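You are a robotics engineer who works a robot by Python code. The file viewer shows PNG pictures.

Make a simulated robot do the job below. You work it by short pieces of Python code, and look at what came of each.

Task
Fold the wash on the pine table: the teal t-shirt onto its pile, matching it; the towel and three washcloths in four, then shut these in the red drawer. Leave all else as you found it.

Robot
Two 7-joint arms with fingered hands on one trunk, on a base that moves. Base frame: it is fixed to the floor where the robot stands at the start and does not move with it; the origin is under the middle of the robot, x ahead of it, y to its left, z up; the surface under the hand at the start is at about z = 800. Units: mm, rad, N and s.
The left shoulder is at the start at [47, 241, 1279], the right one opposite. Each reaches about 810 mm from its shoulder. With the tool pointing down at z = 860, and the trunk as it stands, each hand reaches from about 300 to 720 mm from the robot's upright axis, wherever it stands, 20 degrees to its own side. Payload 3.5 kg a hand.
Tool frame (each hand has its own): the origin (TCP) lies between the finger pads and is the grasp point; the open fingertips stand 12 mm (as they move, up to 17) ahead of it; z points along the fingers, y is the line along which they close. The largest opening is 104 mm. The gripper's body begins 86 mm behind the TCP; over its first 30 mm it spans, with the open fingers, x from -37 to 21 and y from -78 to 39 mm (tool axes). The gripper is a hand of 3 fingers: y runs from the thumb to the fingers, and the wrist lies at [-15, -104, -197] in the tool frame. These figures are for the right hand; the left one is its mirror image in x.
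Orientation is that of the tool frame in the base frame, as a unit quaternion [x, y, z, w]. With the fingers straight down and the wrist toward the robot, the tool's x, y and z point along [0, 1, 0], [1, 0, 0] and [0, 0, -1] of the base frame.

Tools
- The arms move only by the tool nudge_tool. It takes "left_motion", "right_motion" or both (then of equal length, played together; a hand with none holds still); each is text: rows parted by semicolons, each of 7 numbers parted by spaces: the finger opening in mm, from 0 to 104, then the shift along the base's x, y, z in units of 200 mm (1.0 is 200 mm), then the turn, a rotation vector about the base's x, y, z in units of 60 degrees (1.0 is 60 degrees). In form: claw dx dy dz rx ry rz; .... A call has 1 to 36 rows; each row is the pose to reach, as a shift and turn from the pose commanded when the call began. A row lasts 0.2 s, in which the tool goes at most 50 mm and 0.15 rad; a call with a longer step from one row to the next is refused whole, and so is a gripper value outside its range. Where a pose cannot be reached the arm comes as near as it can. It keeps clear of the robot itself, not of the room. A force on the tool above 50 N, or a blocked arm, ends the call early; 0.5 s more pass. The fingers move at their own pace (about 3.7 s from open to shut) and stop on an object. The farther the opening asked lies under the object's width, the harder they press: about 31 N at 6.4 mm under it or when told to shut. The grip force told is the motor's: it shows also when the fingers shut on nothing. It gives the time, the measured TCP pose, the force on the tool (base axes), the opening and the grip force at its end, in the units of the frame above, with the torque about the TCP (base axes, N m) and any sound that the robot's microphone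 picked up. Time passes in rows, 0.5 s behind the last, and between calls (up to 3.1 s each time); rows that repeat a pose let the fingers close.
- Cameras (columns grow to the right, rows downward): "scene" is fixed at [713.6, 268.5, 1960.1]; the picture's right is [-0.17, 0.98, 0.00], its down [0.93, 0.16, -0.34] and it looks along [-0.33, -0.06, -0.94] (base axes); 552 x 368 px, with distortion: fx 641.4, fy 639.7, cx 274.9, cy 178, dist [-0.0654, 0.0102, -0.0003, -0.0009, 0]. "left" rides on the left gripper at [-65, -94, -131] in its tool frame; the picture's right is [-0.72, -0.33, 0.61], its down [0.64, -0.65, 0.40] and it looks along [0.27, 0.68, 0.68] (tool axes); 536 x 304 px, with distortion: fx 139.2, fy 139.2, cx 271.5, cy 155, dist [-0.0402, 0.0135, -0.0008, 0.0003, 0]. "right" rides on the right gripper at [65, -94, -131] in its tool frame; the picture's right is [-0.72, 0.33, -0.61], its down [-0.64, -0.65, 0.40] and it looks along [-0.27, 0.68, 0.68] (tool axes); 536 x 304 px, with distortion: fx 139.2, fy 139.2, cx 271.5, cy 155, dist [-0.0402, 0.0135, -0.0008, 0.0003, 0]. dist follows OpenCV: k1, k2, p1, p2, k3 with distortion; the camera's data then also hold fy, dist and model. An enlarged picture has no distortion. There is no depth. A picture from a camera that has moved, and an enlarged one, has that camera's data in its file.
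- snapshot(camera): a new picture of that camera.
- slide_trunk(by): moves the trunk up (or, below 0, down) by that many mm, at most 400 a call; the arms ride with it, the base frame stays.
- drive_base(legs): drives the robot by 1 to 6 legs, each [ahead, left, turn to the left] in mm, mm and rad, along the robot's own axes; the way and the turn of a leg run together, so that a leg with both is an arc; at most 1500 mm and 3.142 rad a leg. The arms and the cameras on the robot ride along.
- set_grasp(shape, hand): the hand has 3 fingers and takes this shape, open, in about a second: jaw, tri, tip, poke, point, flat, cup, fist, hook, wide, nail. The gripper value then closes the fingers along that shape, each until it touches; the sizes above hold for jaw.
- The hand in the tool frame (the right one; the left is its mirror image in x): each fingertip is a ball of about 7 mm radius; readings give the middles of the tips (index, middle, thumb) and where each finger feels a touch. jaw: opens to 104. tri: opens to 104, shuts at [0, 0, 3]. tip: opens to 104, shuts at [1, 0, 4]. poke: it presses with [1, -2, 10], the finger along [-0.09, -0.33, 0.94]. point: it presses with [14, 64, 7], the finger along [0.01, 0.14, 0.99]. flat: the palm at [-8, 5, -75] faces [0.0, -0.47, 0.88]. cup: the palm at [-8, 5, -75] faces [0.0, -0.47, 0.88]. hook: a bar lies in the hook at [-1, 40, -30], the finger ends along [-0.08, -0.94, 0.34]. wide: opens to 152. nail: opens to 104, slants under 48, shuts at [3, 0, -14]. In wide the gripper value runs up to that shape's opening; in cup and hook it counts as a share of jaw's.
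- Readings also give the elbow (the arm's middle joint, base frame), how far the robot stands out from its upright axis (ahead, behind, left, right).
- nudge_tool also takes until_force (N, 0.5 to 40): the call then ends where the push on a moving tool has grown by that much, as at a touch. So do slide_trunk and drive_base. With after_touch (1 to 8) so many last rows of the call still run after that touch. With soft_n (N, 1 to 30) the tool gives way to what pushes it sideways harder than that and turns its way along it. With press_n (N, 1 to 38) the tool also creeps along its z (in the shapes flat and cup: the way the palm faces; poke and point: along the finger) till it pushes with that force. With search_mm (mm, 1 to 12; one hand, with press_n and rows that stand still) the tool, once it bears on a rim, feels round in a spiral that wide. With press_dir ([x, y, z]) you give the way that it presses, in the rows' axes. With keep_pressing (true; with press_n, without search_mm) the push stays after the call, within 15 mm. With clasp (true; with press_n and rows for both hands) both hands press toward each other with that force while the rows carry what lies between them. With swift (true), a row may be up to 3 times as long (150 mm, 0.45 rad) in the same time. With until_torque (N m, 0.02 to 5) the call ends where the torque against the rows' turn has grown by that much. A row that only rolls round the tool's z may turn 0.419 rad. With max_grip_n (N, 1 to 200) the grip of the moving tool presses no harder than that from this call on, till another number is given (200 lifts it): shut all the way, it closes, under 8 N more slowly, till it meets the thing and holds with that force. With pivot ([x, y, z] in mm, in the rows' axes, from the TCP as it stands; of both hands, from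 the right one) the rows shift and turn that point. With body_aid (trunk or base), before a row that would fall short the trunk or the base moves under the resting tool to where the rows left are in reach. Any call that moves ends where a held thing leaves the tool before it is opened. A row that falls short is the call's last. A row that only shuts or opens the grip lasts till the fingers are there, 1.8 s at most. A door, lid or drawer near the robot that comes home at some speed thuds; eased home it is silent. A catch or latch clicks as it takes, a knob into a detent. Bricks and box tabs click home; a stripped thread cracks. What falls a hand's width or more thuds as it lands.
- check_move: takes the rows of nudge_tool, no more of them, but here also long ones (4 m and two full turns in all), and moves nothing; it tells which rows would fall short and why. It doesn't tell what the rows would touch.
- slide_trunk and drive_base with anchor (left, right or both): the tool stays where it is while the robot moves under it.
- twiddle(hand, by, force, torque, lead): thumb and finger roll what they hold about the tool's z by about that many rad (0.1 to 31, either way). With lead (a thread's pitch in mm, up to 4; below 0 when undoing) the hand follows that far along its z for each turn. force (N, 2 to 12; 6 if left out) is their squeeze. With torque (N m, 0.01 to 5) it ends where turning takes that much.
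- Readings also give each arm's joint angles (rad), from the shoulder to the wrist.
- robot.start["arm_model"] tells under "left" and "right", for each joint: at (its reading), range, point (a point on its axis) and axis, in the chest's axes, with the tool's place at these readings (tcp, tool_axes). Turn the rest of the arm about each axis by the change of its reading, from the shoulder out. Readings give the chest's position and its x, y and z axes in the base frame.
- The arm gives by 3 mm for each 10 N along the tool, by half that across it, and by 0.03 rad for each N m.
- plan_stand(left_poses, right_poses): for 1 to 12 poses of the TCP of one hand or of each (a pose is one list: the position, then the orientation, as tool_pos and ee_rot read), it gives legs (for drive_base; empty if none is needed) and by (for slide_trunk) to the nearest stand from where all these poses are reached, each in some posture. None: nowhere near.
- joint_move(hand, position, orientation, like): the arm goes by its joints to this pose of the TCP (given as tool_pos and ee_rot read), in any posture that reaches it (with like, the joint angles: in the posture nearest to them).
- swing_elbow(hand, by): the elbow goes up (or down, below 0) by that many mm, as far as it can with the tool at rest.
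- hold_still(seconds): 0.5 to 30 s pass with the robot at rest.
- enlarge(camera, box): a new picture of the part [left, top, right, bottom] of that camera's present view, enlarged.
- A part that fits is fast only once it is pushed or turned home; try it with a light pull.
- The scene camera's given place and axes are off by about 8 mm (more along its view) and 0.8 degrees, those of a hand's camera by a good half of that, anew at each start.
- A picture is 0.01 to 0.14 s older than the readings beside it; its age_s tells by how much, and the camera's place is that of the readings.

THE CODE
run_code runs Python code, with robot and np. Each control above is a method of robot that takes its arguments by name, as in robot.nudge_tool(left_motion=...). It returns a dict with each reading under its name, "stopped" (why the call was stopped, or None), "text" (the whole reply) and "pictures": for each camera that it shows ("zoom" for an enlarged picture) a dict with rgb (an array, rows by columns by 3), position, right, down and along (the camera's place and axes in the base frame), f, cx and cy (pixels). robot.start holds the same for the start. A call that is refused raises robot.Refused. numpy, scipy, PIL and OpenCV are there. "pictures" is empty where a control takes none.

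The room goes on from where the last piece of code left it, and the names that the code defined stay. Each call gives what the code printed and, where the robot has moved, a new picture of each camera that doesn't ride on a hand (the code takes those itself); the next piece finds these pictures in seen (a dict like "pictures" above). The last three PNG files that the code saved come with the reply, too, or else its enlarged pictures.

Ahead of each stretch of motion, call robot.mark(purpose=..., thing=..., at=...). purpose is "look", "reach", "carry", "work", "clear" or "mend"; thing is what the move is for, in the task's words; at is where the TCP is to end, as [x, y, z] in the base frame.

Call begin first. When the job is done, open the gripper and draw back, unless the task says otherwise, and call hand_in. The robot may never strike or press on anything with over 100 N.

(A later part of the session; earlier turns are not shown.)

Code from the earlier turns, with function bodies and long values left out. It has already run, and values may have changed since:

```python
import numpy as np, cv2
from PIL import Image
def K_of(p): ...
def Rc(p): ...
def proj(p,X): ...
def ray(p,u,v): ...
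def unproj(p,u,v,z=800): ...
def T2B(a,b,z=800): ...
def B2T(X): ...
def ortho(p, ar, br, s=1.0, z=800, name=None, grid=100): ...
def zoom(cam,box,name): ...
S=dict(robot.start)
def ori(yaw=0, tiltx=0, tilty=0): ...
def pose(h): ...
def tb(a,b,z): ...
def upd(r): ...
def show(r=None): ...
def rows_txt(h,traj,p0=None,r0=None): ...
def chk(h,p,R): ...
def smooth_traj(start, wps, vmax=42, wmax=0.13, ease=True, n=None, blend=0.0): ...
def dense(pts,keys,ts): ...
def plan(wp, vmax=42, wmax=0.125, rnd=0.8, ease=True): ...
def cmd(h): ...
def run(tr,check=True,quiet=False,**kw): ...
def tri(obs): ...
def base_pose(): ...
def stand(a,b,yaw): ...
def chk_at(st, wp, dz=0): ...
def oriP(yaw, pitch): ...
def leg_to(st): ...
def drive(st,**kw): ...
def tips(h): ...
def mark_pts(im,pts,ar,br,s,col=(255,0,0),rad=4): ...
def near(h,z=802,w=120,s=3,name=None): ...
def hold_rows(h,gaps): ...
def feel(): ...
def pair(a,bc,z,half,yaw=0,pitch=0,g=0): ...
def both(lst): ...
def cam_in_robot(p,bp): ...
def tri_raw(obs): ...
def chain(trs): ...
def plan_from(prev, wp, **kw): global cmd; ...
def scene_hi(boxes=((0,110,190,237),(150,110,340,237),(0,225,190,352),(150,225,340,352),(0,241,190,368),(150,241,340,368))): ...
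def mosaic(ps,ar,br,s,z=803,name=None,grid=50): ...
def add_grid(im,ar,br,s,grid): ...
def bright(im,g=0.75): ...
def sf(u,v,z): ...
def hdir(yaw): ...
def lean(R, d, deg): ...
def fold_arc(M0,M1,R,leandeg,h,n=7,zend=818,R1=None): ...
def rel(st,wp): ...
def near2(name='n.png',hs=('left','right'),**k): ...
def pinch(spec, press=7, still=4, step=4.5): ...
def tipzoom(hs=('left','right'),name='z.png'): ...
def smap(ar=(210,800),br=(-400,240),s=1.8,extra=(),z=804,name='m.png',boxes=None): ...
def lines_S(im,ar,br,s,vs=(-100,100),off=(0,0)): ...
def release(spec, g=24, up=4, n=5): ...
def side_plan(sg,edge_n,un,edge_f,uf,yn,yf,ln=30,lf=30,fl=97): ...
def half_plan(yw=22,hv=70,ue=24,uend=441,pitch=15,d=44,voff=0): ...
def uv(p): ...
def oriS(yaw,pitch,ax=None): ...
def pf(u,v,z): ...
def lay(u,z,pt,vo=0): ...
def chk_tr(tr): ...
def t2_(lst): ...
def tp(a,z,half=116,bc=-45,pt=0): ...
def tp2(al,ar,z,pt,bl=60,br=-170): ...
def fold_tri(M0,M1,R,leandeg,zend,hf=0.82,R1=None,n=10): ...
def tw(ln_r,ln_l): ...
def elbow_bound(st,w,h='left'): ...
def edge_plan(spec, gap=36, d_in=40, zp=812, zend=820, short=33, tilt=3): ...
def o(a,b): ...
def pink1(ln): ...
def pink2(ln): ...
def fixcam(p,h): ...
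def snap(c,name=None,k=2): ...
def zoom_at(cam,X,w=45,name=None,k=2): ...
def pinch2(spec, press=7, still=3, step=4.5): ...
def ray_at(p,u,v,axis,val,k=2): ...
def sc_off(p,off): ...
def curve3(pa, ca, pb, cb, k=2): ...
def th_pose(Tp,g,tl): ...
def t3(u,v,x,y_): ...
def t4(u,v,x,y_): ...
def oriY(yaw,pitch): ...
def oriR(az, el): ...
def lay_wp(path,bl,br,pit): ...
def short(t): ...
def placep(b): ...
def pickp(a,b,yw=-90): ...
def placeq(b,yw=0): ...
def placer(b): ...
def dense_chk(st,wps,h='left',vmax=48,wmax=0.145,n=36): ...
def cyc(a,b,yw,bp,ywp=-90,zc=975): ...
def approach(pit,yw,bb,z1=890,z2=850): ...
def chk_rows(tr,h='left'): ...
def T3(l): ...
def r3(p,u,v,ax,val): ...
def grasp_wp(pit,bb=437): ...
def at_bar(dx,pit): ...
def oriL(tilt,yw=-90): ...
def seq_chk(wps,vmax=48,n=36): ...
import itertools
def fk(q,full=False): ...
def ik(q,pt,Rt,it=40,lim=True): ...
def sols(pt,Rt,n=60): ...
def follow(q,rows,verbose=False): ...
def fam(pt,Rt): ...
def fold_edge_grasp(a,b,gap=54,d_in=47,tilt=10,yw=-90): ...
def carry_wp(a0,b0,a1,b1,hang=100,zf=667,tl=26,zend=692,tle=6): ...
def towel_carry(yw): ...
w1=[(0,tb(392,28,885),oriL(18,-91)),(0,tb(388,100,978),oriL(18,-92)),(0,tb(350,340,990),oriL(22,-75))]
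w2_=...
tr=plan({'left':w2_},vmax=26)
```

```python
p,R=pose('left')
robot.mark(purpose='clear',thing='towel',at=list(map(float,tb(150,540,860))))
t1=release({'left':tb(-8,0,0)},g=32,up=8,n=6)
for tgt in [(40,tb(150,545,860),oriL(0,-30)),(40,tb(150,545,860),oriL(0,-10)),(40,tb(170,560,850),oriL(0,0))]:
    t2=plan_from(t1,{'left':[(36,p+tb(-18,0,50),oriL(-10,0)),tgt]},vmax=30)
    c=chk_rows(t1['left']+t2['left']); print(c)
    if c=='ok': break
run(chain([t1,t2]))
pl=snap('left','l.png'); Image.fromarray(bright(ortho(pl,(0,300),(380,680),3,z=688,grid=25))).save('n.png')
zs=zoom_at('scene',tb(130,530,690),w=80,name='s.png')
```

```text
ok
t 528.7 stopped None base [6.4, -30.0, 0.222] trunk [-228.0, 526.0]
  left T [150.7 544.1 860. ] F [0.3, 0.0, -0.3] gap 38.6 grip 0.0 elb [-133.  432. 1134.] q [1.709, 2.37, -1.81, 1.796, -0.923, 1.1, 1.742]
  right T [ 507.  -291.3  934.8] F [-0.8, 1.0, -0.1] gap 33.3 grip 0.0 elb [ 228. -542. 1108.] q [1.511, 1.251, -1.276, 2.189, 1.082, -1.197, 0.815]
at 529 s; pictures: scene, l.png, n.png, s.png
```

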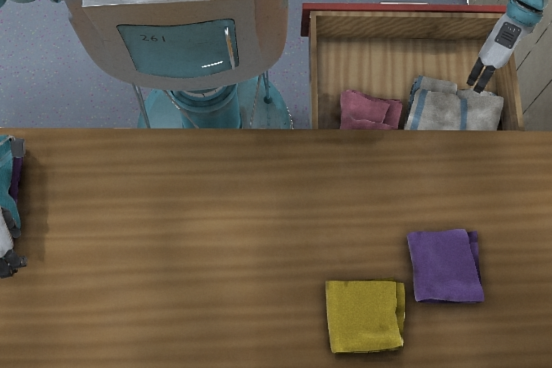

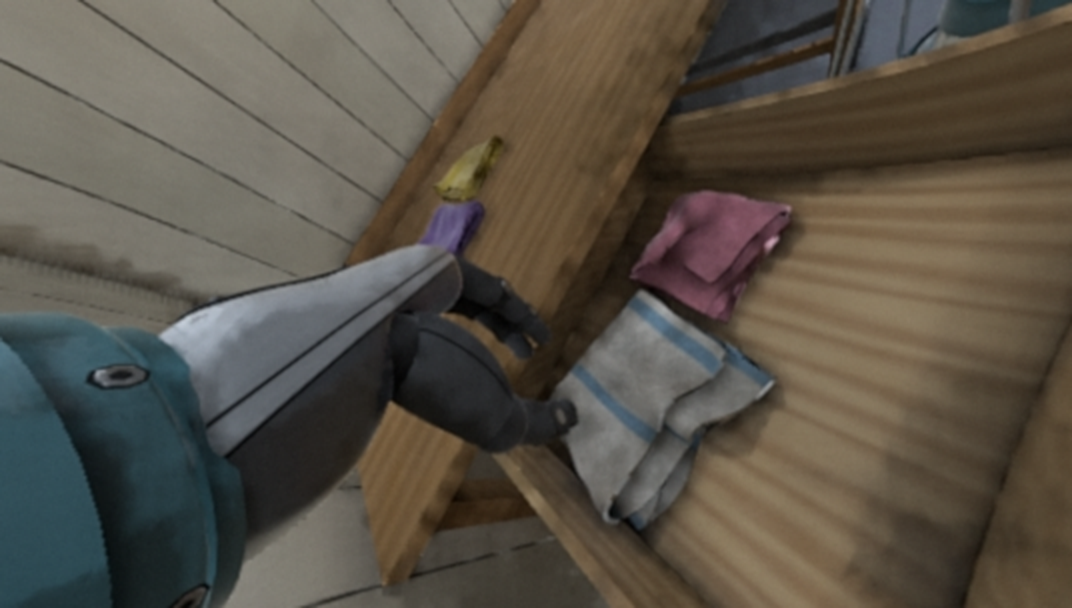

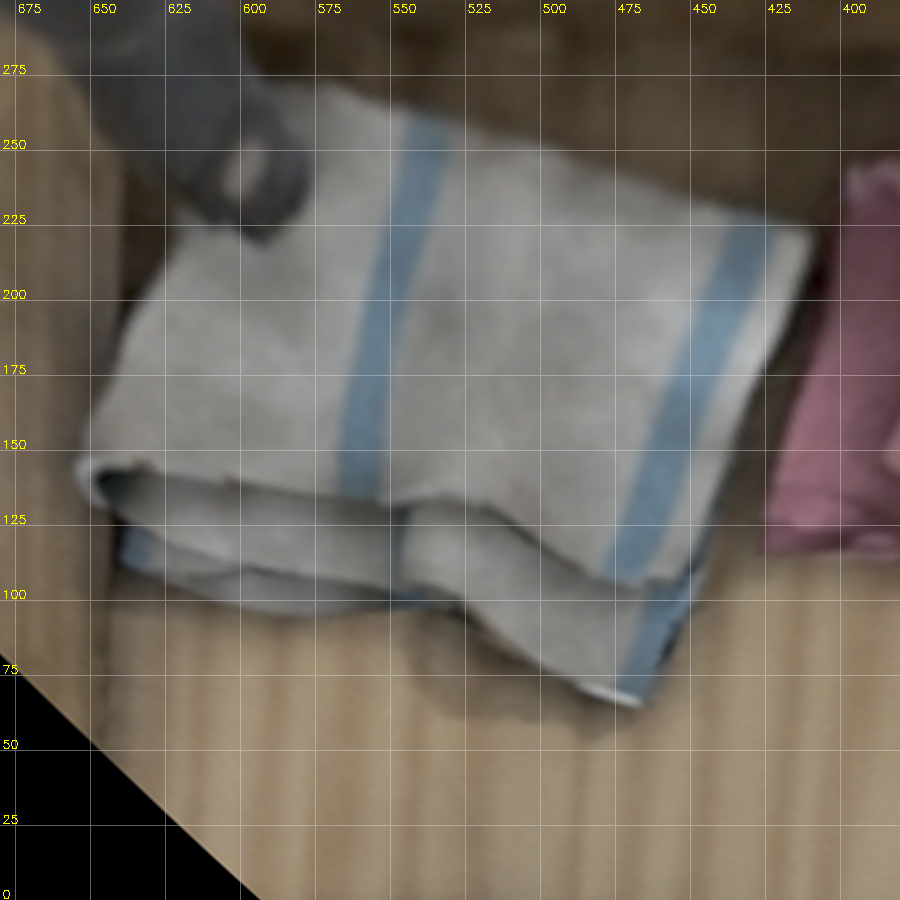

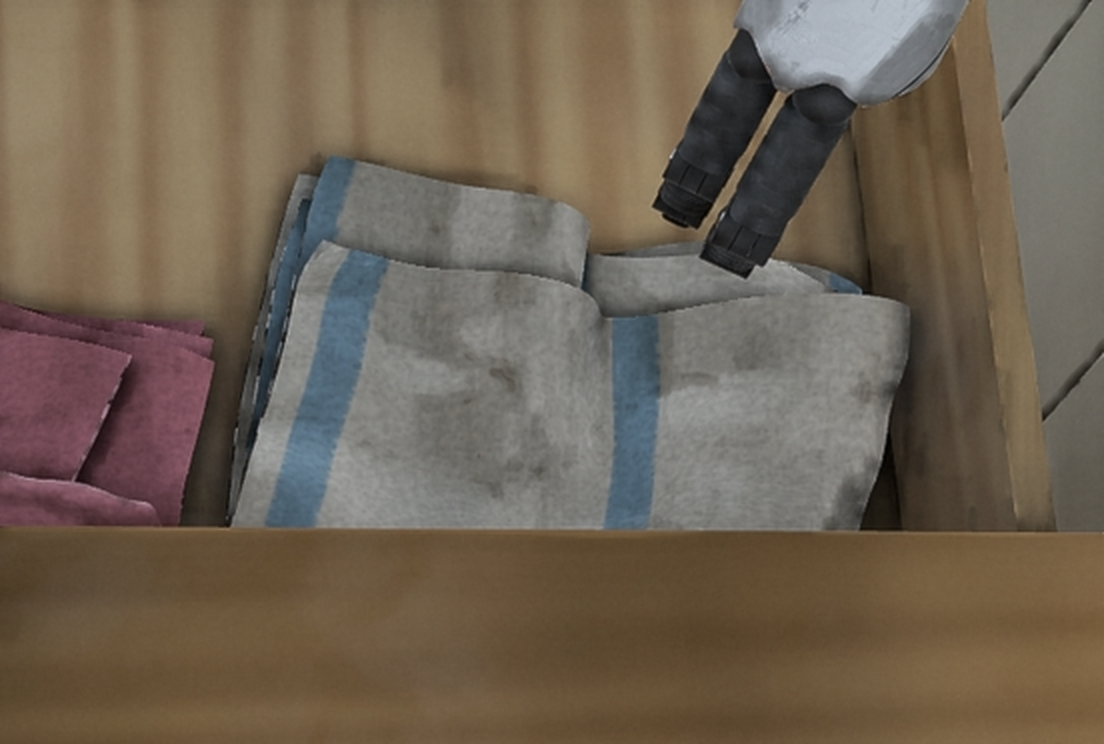

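```python
zl=zoom_at('left',tb(150,530,690),w=85,name='l.png')
print(B2T(zl['position']))
zs2=sc_off(zs,(12,-3))
```

```text
[ 37.52321478 532.32918922 991.13210797]
at 529 s; pictures: l.png
```

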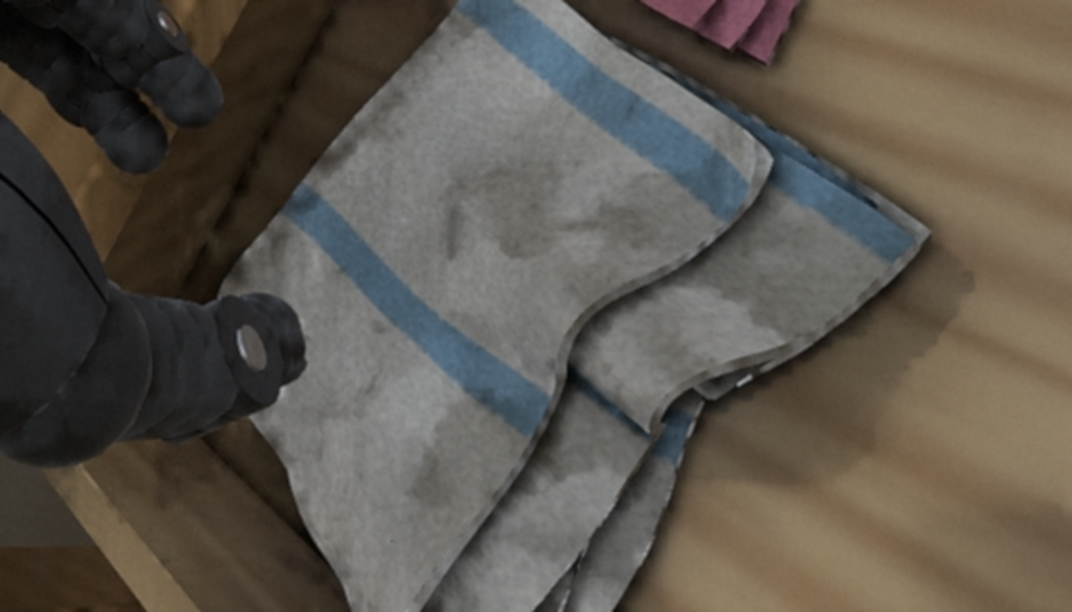

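```python
for yw in (-15,-30,-45,0):
    Rg=ori(yw); P0=tb(104,478,703); D=tb(8,-38,0)
    t1=plan({'left':[(24,P0+[0,0,50],Rg),(22,P0,Rg)]},vmax=32)
    c=chk_rows(t1['left']+[(22,P0-[0,0,12],Rg),(22,P0+D-[0,0,12],Rg)]); print(yw,c)
    if c=='ok': break
robot.mark(purpose='mend',thing='towel',at=list(map(float,P0+D)))
run(t1)
ss=np.cumsum([0,0,0,0,0,.5,1,1,1,1,1,.5]); ss=ss/ss[-1]
p,R=pose('left')
run({'left':[(22,p+D*s,R) for s in ss]},press_n=5)
snap('left','l.png')
zs=zoom_at('scene',tb(130,530,690),w=80,name='s.png')
```

```text
-15 ok
t 530.7 stopped None base [6.4, -30.0, 0.222] trunk [-228.0, 526.0]
  left T [103.  478.8 703. ] F [-0.1, -0.3, 0.5] gap 20.8 grip 0.1 elb [-147.  417. 1111.] q [1.752, 2.407, -2.435, 1.866, -0.794, 0.459, 1.485]
  right T [ 506.8 -291.3  935.1] F [-0.1, 1.5, 0.1] gap 33.3 grip 0.1 elb [ 228. -542. 1108.] q [1.513, 1.25, -1.274, 2.189, 1.082, -1.197, 0.815]
t 533.5 stopped None base [6.4, -30.0, 0.222] trunk [-228.0, 526.0]
  left T [111.6 441.7 697.3] F [-0.8, 1.3, 3.4] gap 22.4 grip 0.1 elb [-143.  421. 1117.] q [1.714, 2.382, -2.51, 1.988, -0.817, 0.298, 1.508]
  right T [ 506.8 -291.2  935. ] F [-0.4, 1.7, 0.2] gap 33.3 grip 0.0 elb [ 229. -541. 1108.] q [1.511, 1.25, -1.274, 2.189, 1.082, -1.197, 0.815]
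at 533 s; pictures: scene, l.png, s.png
```

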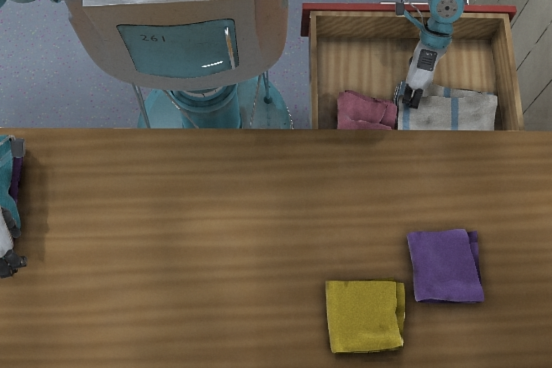

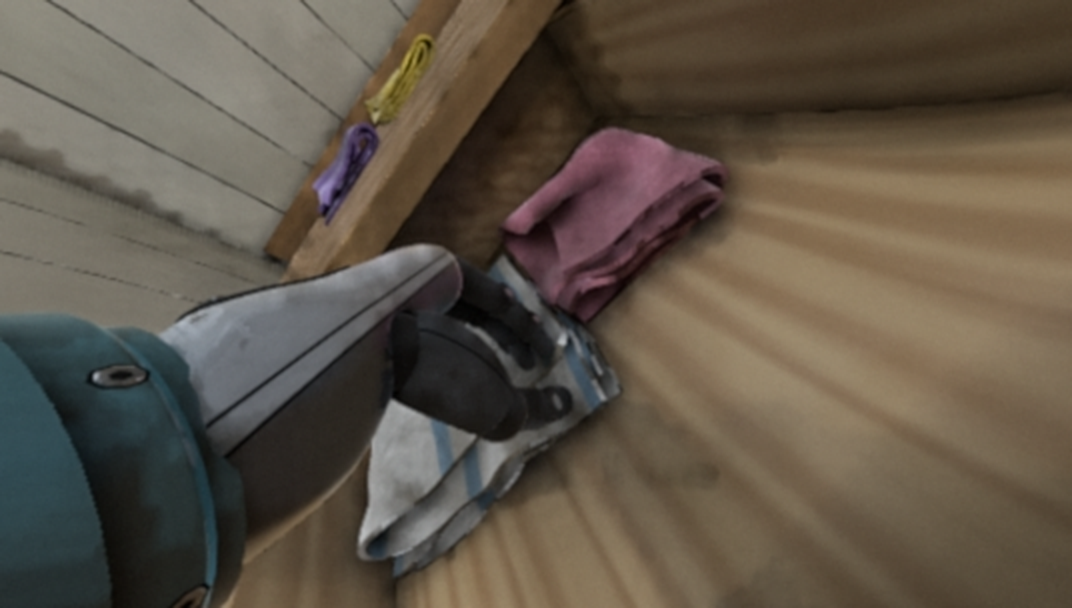

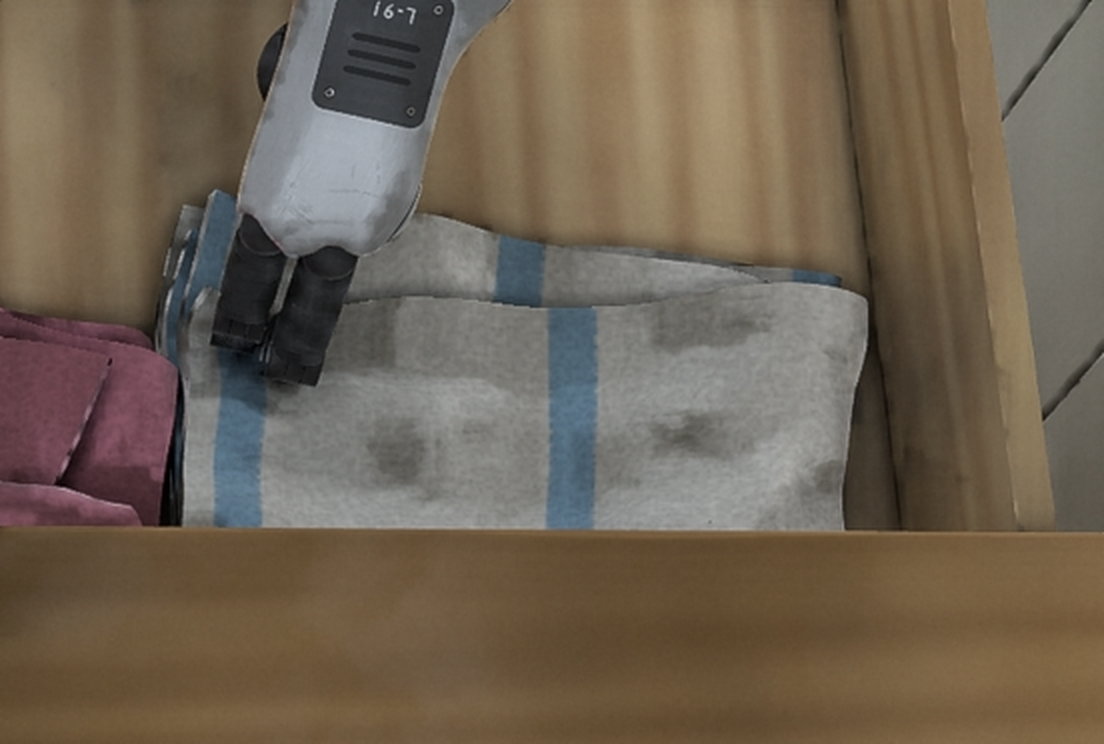

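```python
p,R=pose('left')
p0,p1,Rp=fold_edge_grasp(520,386,gap=58,d_in=52,tilt=9)
def carry_front(a0,b0,b1,a1=22):
    return [(0,tb(a0,b0+22,880),oriL(20)),(0,tb(a0-60,b0+40,950),oriL(22)),(0,tb(200,b1+190,945),oriL(22)),(0,tb(a1+10,b1+190,860),oriL(24)),(0,tb(a1,b1+165,792),oriL(28)),(0,tb(a1,b1+110,758),oriL(26)),(0,tb(a1,b1+52,724),oriL(16)),(0,tb(a1,b1,697),oriL(4))]
wA=[(24,p+[0,0,40],R),(40,tb(170,450,860),ori(-40))]
wB=[(54,tb(380,420,900),oriL(4,-80)),(58,p0+[0,0,60],Rp)]
print(seq_chk(wA+wB+[(58,p0,Rp),(0,p1,oriL(16))]+carry_front(520,430,290)))
print(seq_chk(wA+wB+[(58,p0,Rp),(0,p1,oriL(16))]))
```

```text
(33, 'ok')
(14, 'ok')
at 533 s; pictures: scene
```

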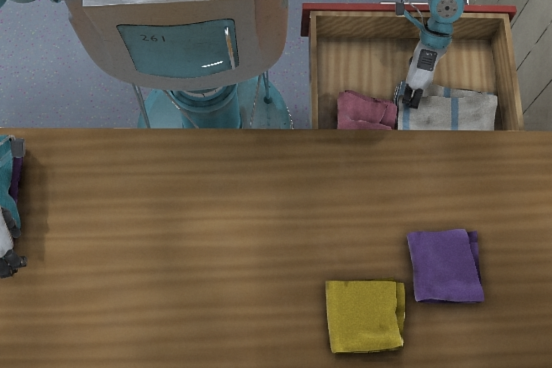

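```python
for yw in (-90,-80,-70):
    p0,p1,Rp=fold_edge_grasp(610,230,gap=58,d_in=52,tilt=9,yw=yw)
    wB=[(54,tb(400,340,900),oriL(4,yw+10)),(58,p0+[0,0,55],Rp)]
    print(yw,seq_chk(wA+wB+[(58,p0,Rp),(0,p1,oriL(16,yw))]),seq_chk(wA+wB+[(58,p0,Rp),(0,p1,oriL(16,yw)),(0,tb(590,295,885),oriL(18,yw)),(0,tb(520,330,950),oriL(20,yw))]+carry_front(520,430,290)[2:]))
```

```text
-90 (17, 'ok') (36, 'ok')
-80 (16, 'ok') (36, 'ok')
-70 (16, 'ok') (36, 'ok')
at 533 s; pictures: scene
```

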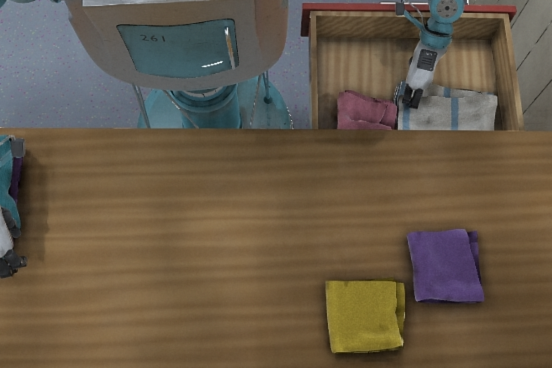

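```python
p0,p1,Rp=fold_edge_grasp(610,230,gap=58,d_in=52,tilt=9,yw=-90)
wB=[(54,tb(400,340,900),oriL(4,-80)),(58,p0+[0,0,55],Rp)]
robot.mark(purpose='reach',thing='yellow washcloth',at=list(map(float,p1)))
run(plan({'left':wA+wB},vmax=42))
near2('n.png',hs=('left',),z=812)
smap(ar=(-80,200),br=(200,680),s=2.2,name='m.png',z=685,boxes=((290,0,552,175),))
```

```text
t 537.5 stopped None base [6.4, -30.0, 0.222] trunk [-228.0, 526.0]
  left T [609.7 245.4 869.9] F [-0.4, -0.1, 0.0] gap 57.4 grip 0.1 elb [ 346.  335. 1081.] q [1.552, 0.468, -1.199, 0.717, -1.421, 1.527, 1.73]
  right T [ 506.8 -290.9  935.1] F [-0.8, 0.7, 0.6] gap 33.3 grip 0.0 elb [ 229. -541. 1108.] q [1.511, 1.25, -1.276, 2.189, 1.082, -1.197, 0.815]
at 538 s; pictures: scene, n.png, m.png
```

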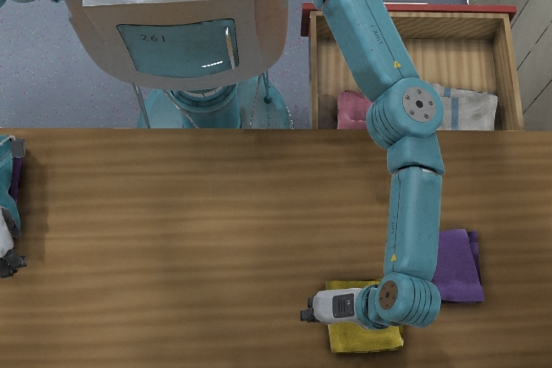

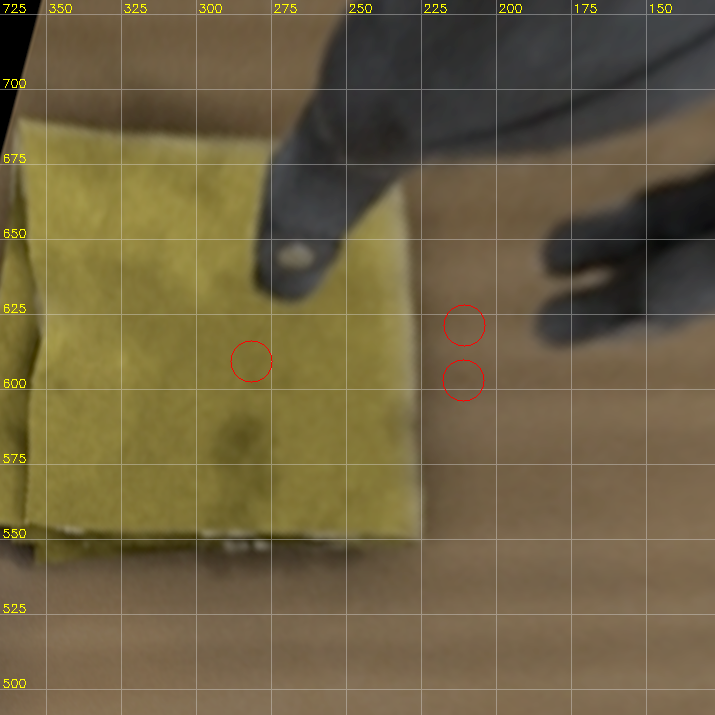

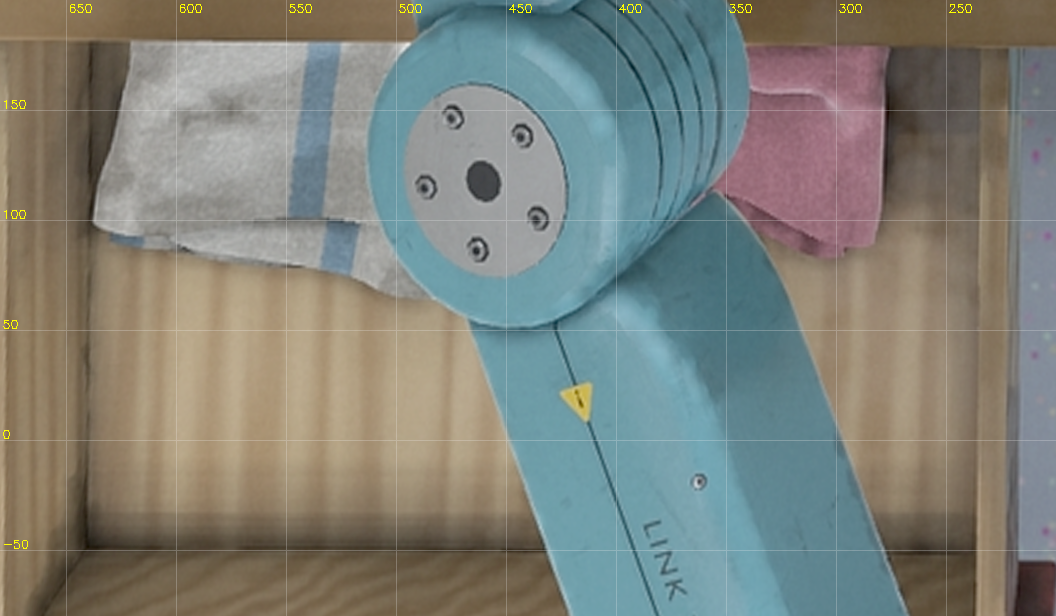

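```python
p0,p1,Rp=fold_edge_grasp(615,228,gap=58,d_in=53,tilt=9,yw=-90)
run(plan({'left':[(58,p0+[0,0,28],Rp),(58,p0+[0,0,5],Rp)]},vmax=22),quiet=True)
pinch2({'left':(58,p1-p0,7)},press=10,still=4)
tipzoom(('left',))
```

```text
t 542.9 stopped None base [6.4, -30.0, 0.222] trunk [-228.0, 526.0]
  left T [616.1 271.4 815.6] F [-0.8, -4.6, 8.8] gap 13.2 grip 30.3 elb [ 353.  313. 1067.] q [1.515, 0.389, -1.265, 0.536, -1.497, 1.45, 1.606]
  right T [ 506.1 -291.7  935.2] F [-0.4, 1.0, 0.2] gap 33.3 grip 0.1 elb [ 229. -541. 1108.] q [1.511, 1.25, -1.276, 2.189, 1.082, -1.197, 0.815]
    left [[609.7, 259.0, 808.7], [627.1, 260.2, 809.4], [615.2, 278.9, 817.1]] [0.08, -0.1, 0.0]
at 543 s; pictures: scene, z.png
```

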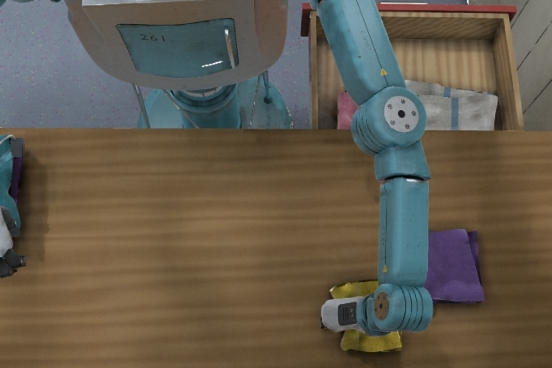

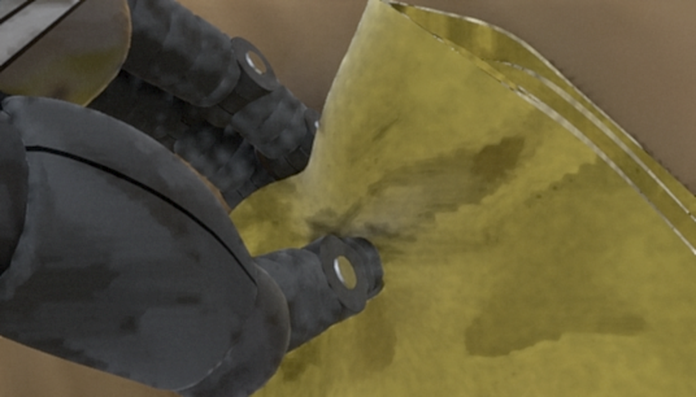

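```python
def carry_front2(first,b1,a1=24,yw=-83,zend=698):
    return first+[(0,tb(210,b1+175,945),oriL(22,-88)),(0,tb(a1+20,b1+185,862),oriL(24,yw)),(0,tb(a1,b1+162,792),oriL(28,yw)),(0,tb(a1,b1+108,758),oriL(26,yw)),(0,tb(a1,b1+52,725),oriL(16,yw)),(0,tb(a1,b1,zend),oriL(4,yw))]
wc=carry_front2([(0,tb(600,288,885),oriL(18)),(0,tb(520,315,950),oriL(20))],294)
tr=plan({'left':wc},vmax=30)
print(len(tr['left']),chk_rows(tr['left'][:36]))
robot.mark(purpose='carry',thing='yellow washcloth',at=list(map(float,wc[-1][1])))
run(tr)
snap('left','l.png')
zs=zoom_at('scene',tb(40,340,690),w=70,name='s.png')
```

```text
34 ok
t 550.4 stopped None base [6.4, -30.0, 0.222] trunk [-228.0, 526.0]
  left T [ 23.1 299.5 693.5] F [-0.6, 1.4, 5.9] gap 7.9 grip 31.1 elb [  -9.  501. 1152.] q [1.138, 1.861, -2.513, 2.274, -1.295, 0.112, 1.176]
  right T [ 507.1 -291.1  934.5] F [-1.1, 0.3, 0.0] gap 33.3 grip 0.1 elb [ 229. -541. 1108.] q [1.511, 1.25, -1.276, 2.19, 1.082, -1.197, 0.815]
at 550 s; pictures: scene, l.png, s.png
```

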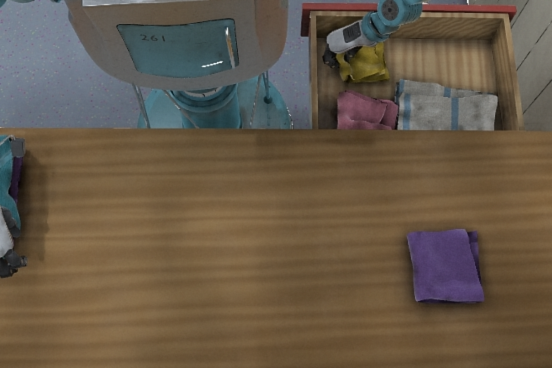

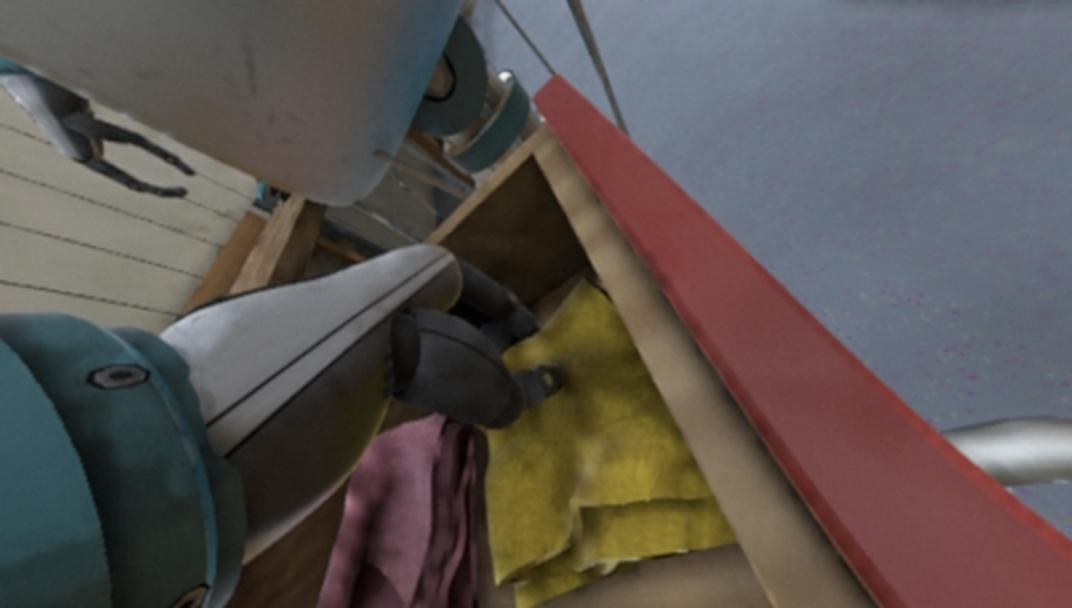

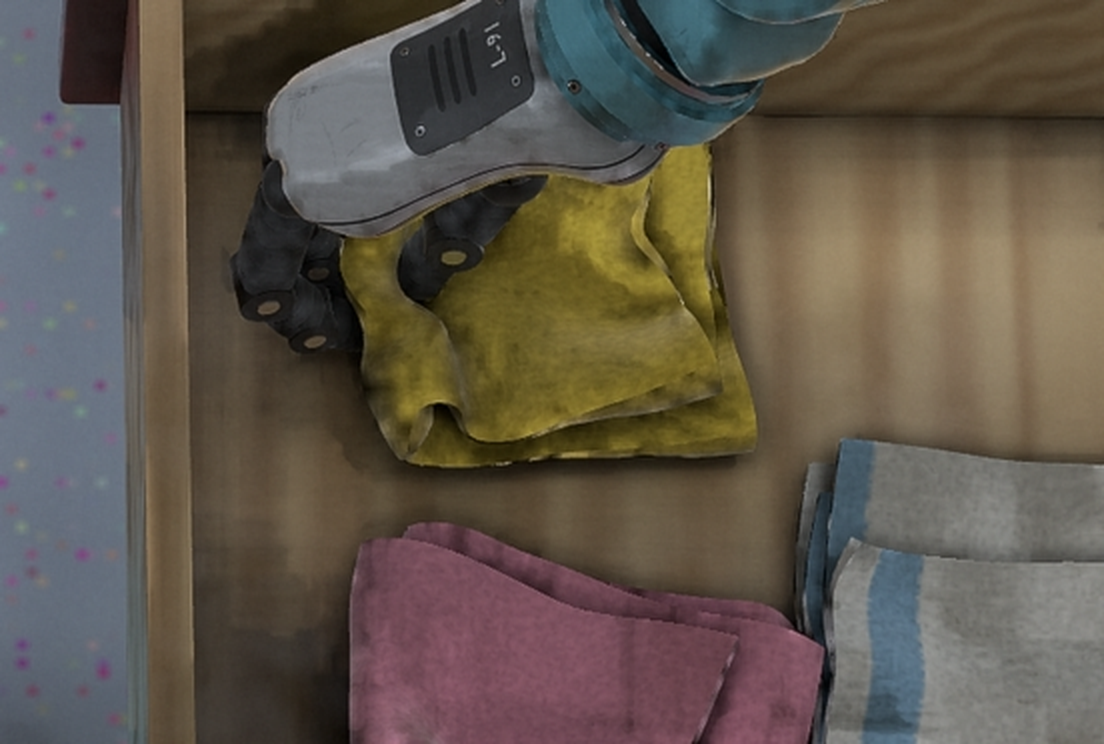

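```python
p,R=pose('left')
robot.mark(purpose='clear',thing='yellow washcloth',at=list(map(float,tb(60,400,800))))
t0={'left':[(0,p+tb(4,-1,2),R),(0,p+tb(8,-2,4),R)]}
pp=p+tb(8,-2,4)
t1={'left':[(32,pp+tb(0,8,7)*k/6,R) for k in range(1,7)]}
p0,p1,Rp=fold_edge_grasp(524,385,gap=58,d_in=53,tilt=9)
wA=[(36,p+tb(10,14,48),oriL(0,-84)),(42,tb(90,420,810),oriL(0,-86)),(48,tb(230,440,885),oriL(3))]
t2=plan_from(t1,{'left':wA},vmax=34)
run(chain([t0,t1,t2]))
pl=snap('left','l.png'); Image.fromarray(bright(ortho(pl,(-70,320),(210,670),2.2,z=692,grid=25))).save('n.png')
smap(ar=(-80,200),br=(200,680),s=2.2,name='m.png',z=690,boxes=((290,0,552,175),))
```

```text
t 554.5 stopped None base [6.4, -30.0, 0.222] trunk [-228.0, 526.0]
  left T [229.7 438.5 884.6] F [0.1, -0.4, -0.5] gap 47.2 grip 0.0 elb [ -11.  494. 1193.] q [1.126, 1.984, -1.312, 1.976, -0.836, 1.264, 1.307]
  right T [ 506.9 -291.2  935.1] F [-1.6, 1.0, -0.2] gap 33.3 grip 0.1 elb [ 228. -542. 1108.] q [1.513, 1.251, -1.274, 2.19, 1.084, -1.199, 0.815]
at 555 s; pictures: scene, l.png, n.png, m.png
```

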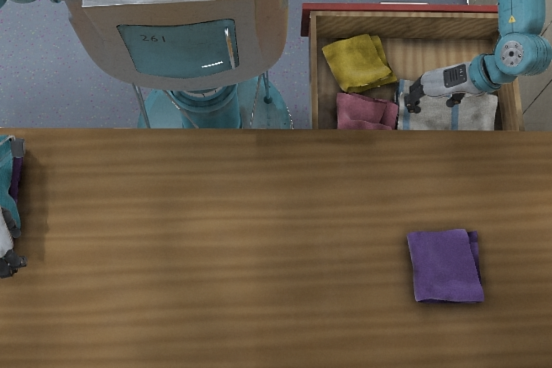

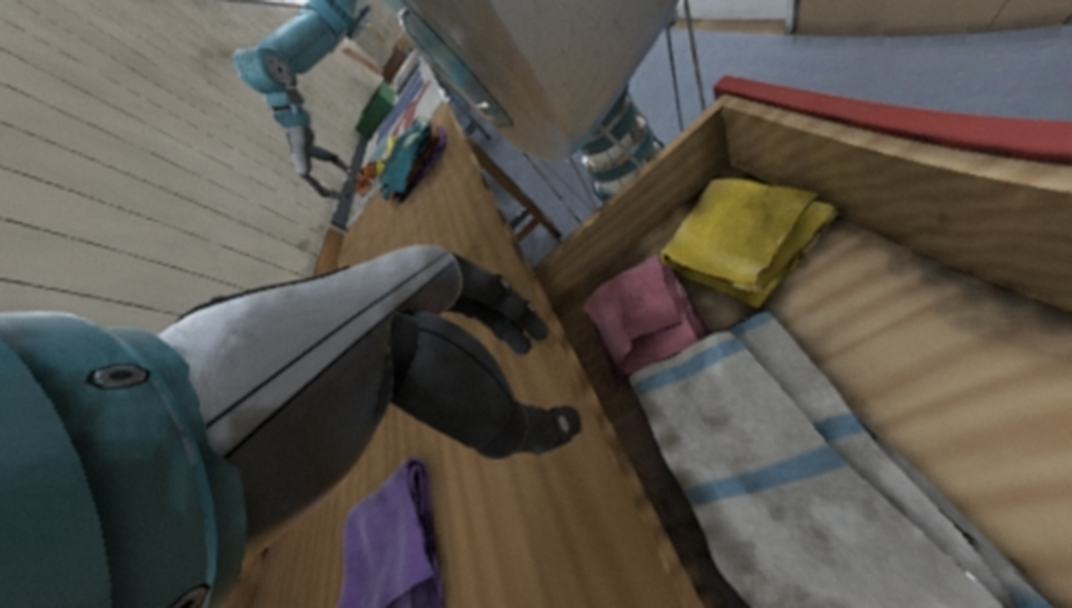

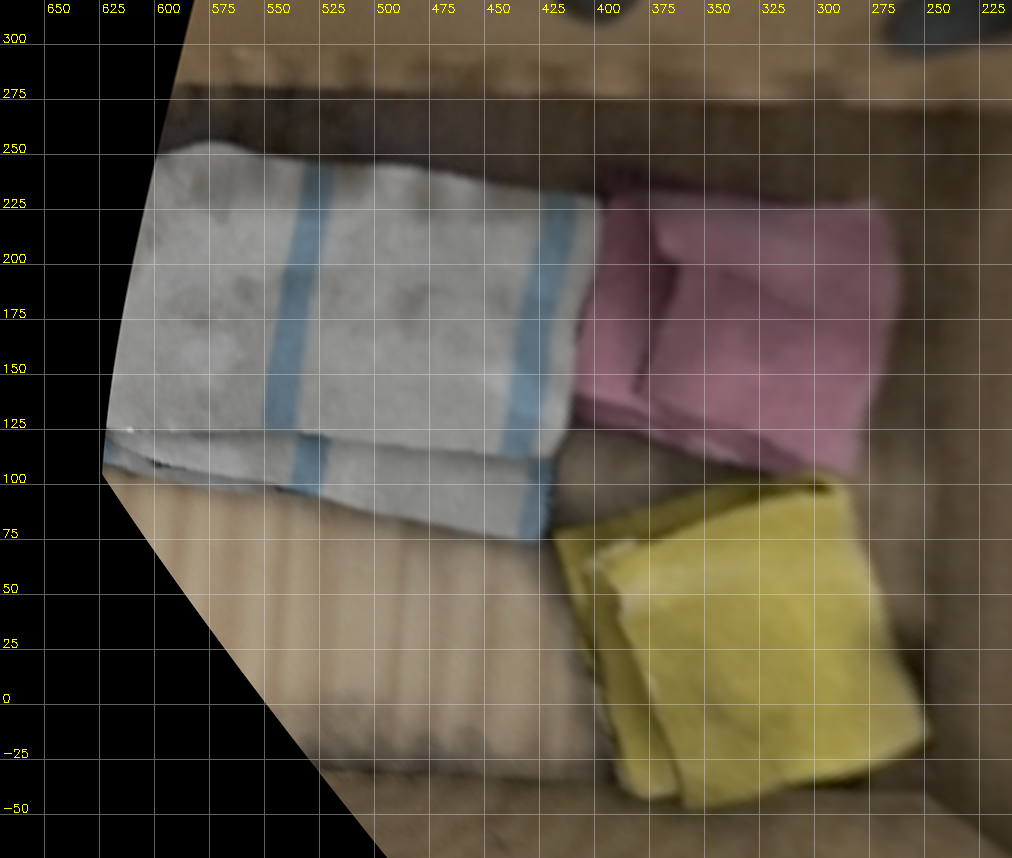

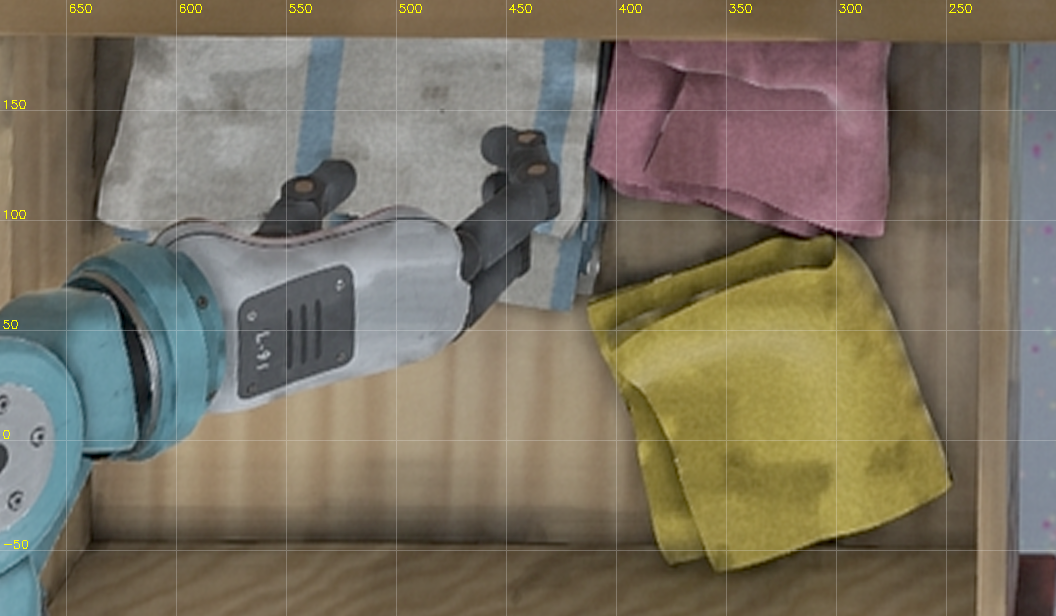

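```python
p0,p1,Rp=fold_edge_grasp(524,385,gap=58,d_in=53,tilt=9)
robot.mark(purpose='reach',thing='purple washcloth',at=list(map(float,p1)))
run(plan({'left':[(56,tb(400,415,890),oriL(6)),(58,p0+[0,0,52],Rp)]},vmax=42))
near2('n.png',hs=('left',),z=812)
```

```text
t 556.9 stopped None base [6.4, -30.0, 0.222] trunk [-228.0, 526.0]
  left T [523.8 401.3 867.7] F [-0.7, -0.2, -0.2] gap 56.8 grip 0.0 elb [ 263.  441. 1073.] q [1.412, 0.904, -1.084, 0.993, -1.374, 1.63, 1.578]
  right T [ 506.9 -291.   935.1] F [-0.7, 0.6, 0.5] gap 33.3 grip 0.0 elb [ 229. -541. 1109.] q [1.51, 1.25, -1.278, 2.189, 1.08, -1.196, 0.817]
at 557 s; pictures: scene, n.png
```

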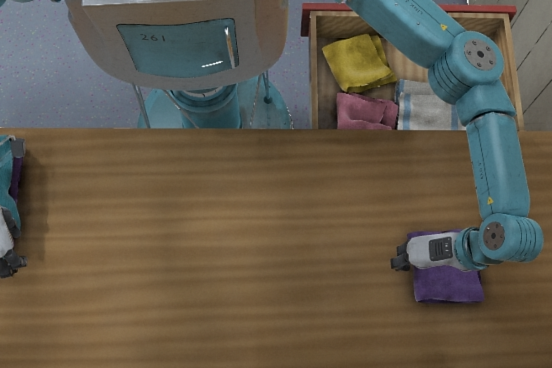

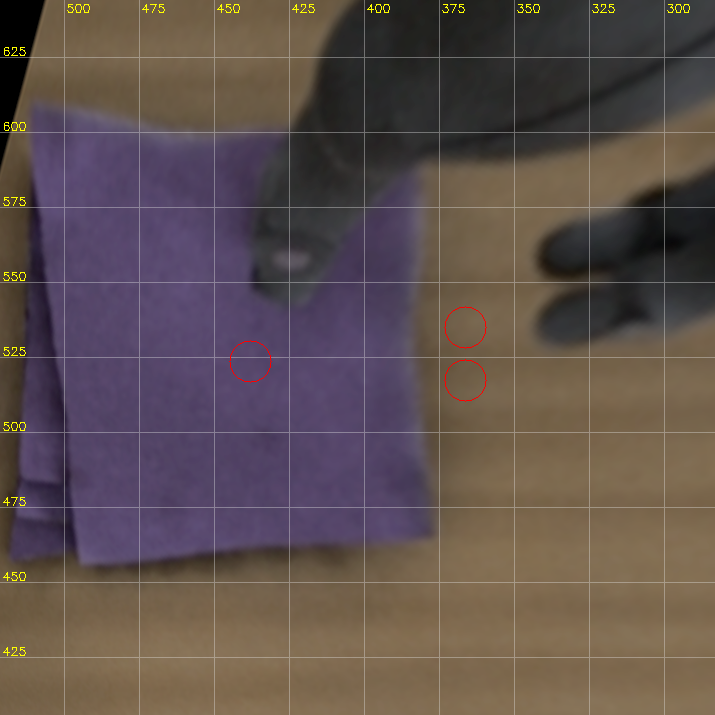

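```python
p0,p1,Rp=fold_edge_grasp(529,383,gap=58,d_in=53,tilt=9)
run(plan({'left':[(58,p0+[0,0,28],Rp),(58,p0+[0,0,5],Rp)]},vmax=22),quiet=True)
pinch2({'left':(58,p1-p0,7)},press=10,still=4)
tipzoom(('left',))
wc=[(0,tb(515,445,885),oriL(18)),(0,tb(440,480,945),oriL(20)),(0,tb(210,555,935),oriL(22)),(0,tb(45,578,858),oriL(24)),(0,tb(30,576,790),oriL(26)),(0,tb(30,558,757),oriL(24)),(0,tb(30,520,725),oriL(17)),(0,tb(30,482,700),oriL(8))]
tr=plan({'left':wc},vmax=30); c=chk_rows(tr['left'][:36]); print(len(tr['left']),c)
if S['left_finger_gap']>10 and c=='ok':
    robot.mark(purpose='carry',thing='purple washcloth',at=list(map(float,wc[-1][1])))
    run(tr)
    snap('left','l.png')
    zs=zoom_at('scene',tb(40,520,690),w=70,name='s.png')
```

```text
t 562.0 stopped None base [6.4, -30.0, 0.222] trunk [-228.0, 526.0]
  left T [531.5 427.5 817.9] F [1.6, -4.2, 9.6] gap 12.9 grip 31.1 elb [ 269.  431. 1060.] q [1.372, 0.859, -1.136, 0.894, -1.48, 1.527, 1.497]
  right T [ 506.4 -291.9  935.1] F [-1.2, 0.4, 1.0] gap 33.3 grip 0.1 elb [ 229. -541. 1109.] q [1.51, 1.25, -1.278, 2.189, 1.08, -1.196, 0.817]
    left [[517.6, 418.4, 812.7], [540.9, 414.9, 811.0], [529.0, 433.0, 819.6]] [0.16, -0.15, 0.06]
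28 ok
t 568.1 stopped None base [6.4, -30.0, 0.222] trunk [-228.0, 526.0]
  left T [ 28.3 485.8 695.6] F [-0.8, 1.3, 4.6] gap 7.3 grip 30.1 elb [-106.  454. 1115.] q [1.73, 2.224, -2.393, 1.745, -1.22, 1.045, 0.777]
  right T [ 506.8 -291.3  934.9] F [-0.8, 1.7, 0.6] gap 33.3 grip 0.1 elb [ 229. -541. 1108.] q [1.511, 1.25, -1.276, 2.189, 1.08, -1.196, 0.815]
at 568 s; pictures: scene, z.png, l.png, s.png
```

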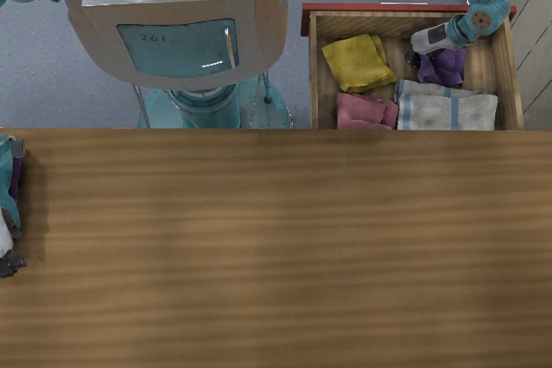

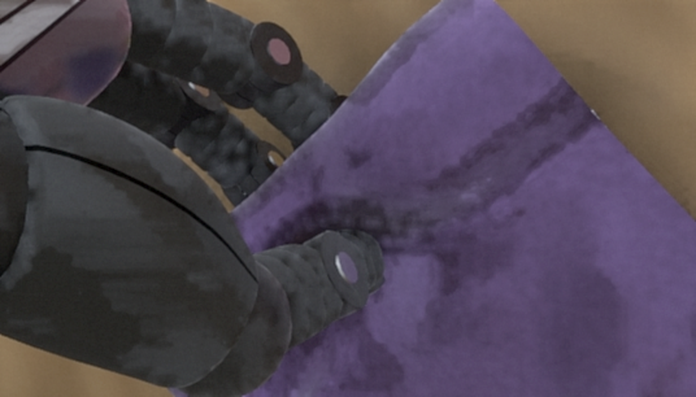

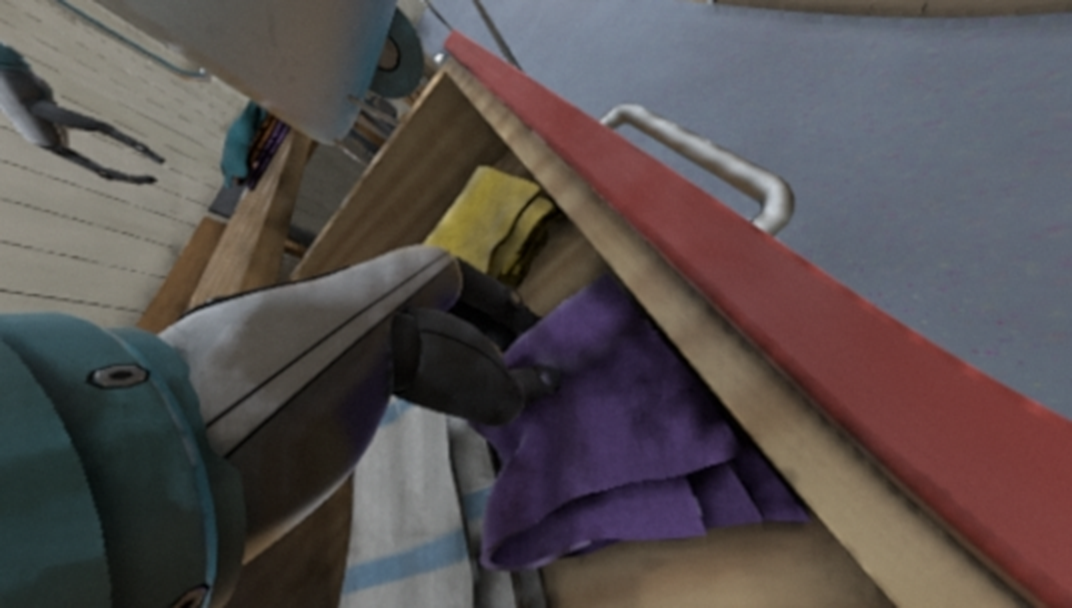

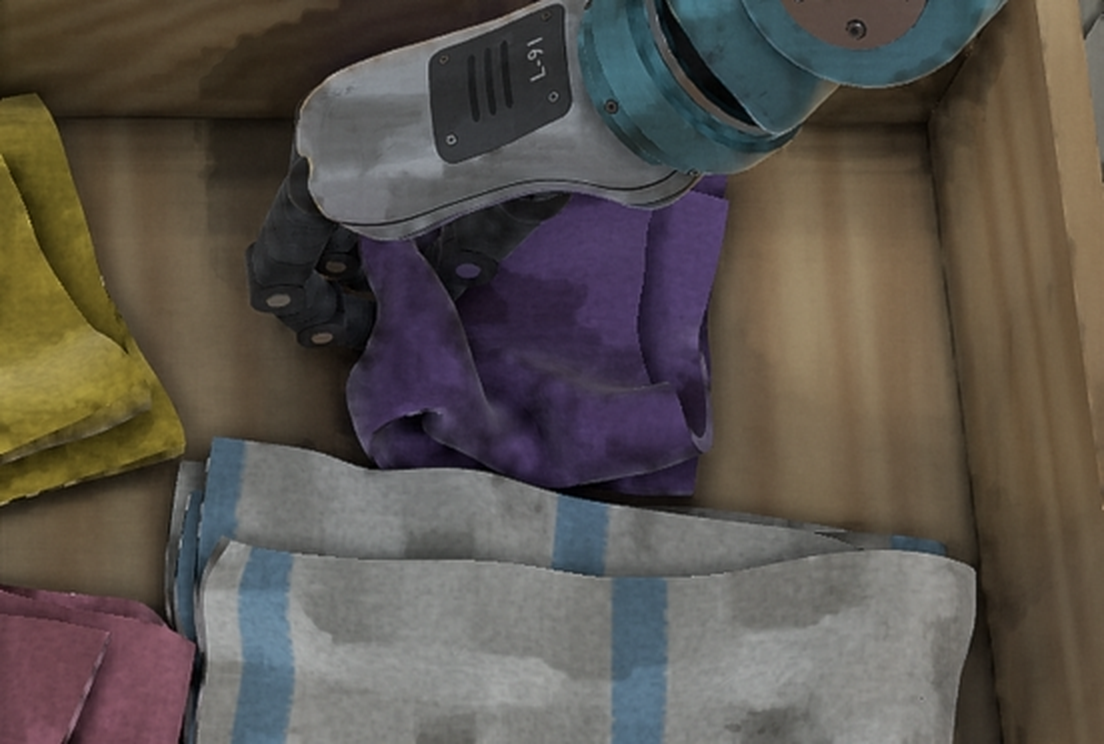

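```python
p,R=pose('left')
robot.mark(purpose='clear',thing='purple washcloth',at=list(map(float,tb(20,500,850))))
t0={'left':[(0,p+tb(0,8,3),R),(0,p+tb(0,18,5),R)]}
pp=p+tb(0,18,5)
t1={'left':[(32,pp+tb(0,5,7)*k/6,R) for k in range(1,7)]}
for tgt in [(36,tb(40,480,860),oriL(0,-70)),(36,tb(60,480,860),oriL(0,-85))]:
    t2=plan_from(t1,{'left':[(34,p+tb(0,24,52),oriL(2,-88)),tgt]},vmax=30)
    c=chk_rows(t0['left']+t1['left']+t2['left']); print(c)
    if c=='ok': break
run(chain([t0,t1,t2]))
pl=snap('left','l.png'); Image.fromarray(bright(ortho(pl,(-70,320),(210,670),2.2,z=692,grid=25))).save('n.png')
smap(ar=(-80,200),br=(200,680),s=2.2,name='m.png',z=690,boxes=((290,0,552,175),))
```

```text
ok
t 571.6 stopped None base [6.4, -30.0, 0.222] trunk [-228.0, 526.0]
  left T [ 39.6 479.8 859.4] F [0.2, -0.6, -0.7] gap 35.6 grip 0.0 elb [-154.  403. 1183.] q [1.496, 2.503, -1.845, 1.906, -0.883, 1.384, 1.018]
  right T [ 507.  -291.1  934.9] F [-0.8, 0.8, 0.4] gap 33.3 grip 0.1 elb [ 229. -541. 1108.] q [1.511, 1.25, -1.276, 2.189, 1.082, -1.197, 0.815]
at 572 s; pictures: scene, l.png, n.png, m.png
```

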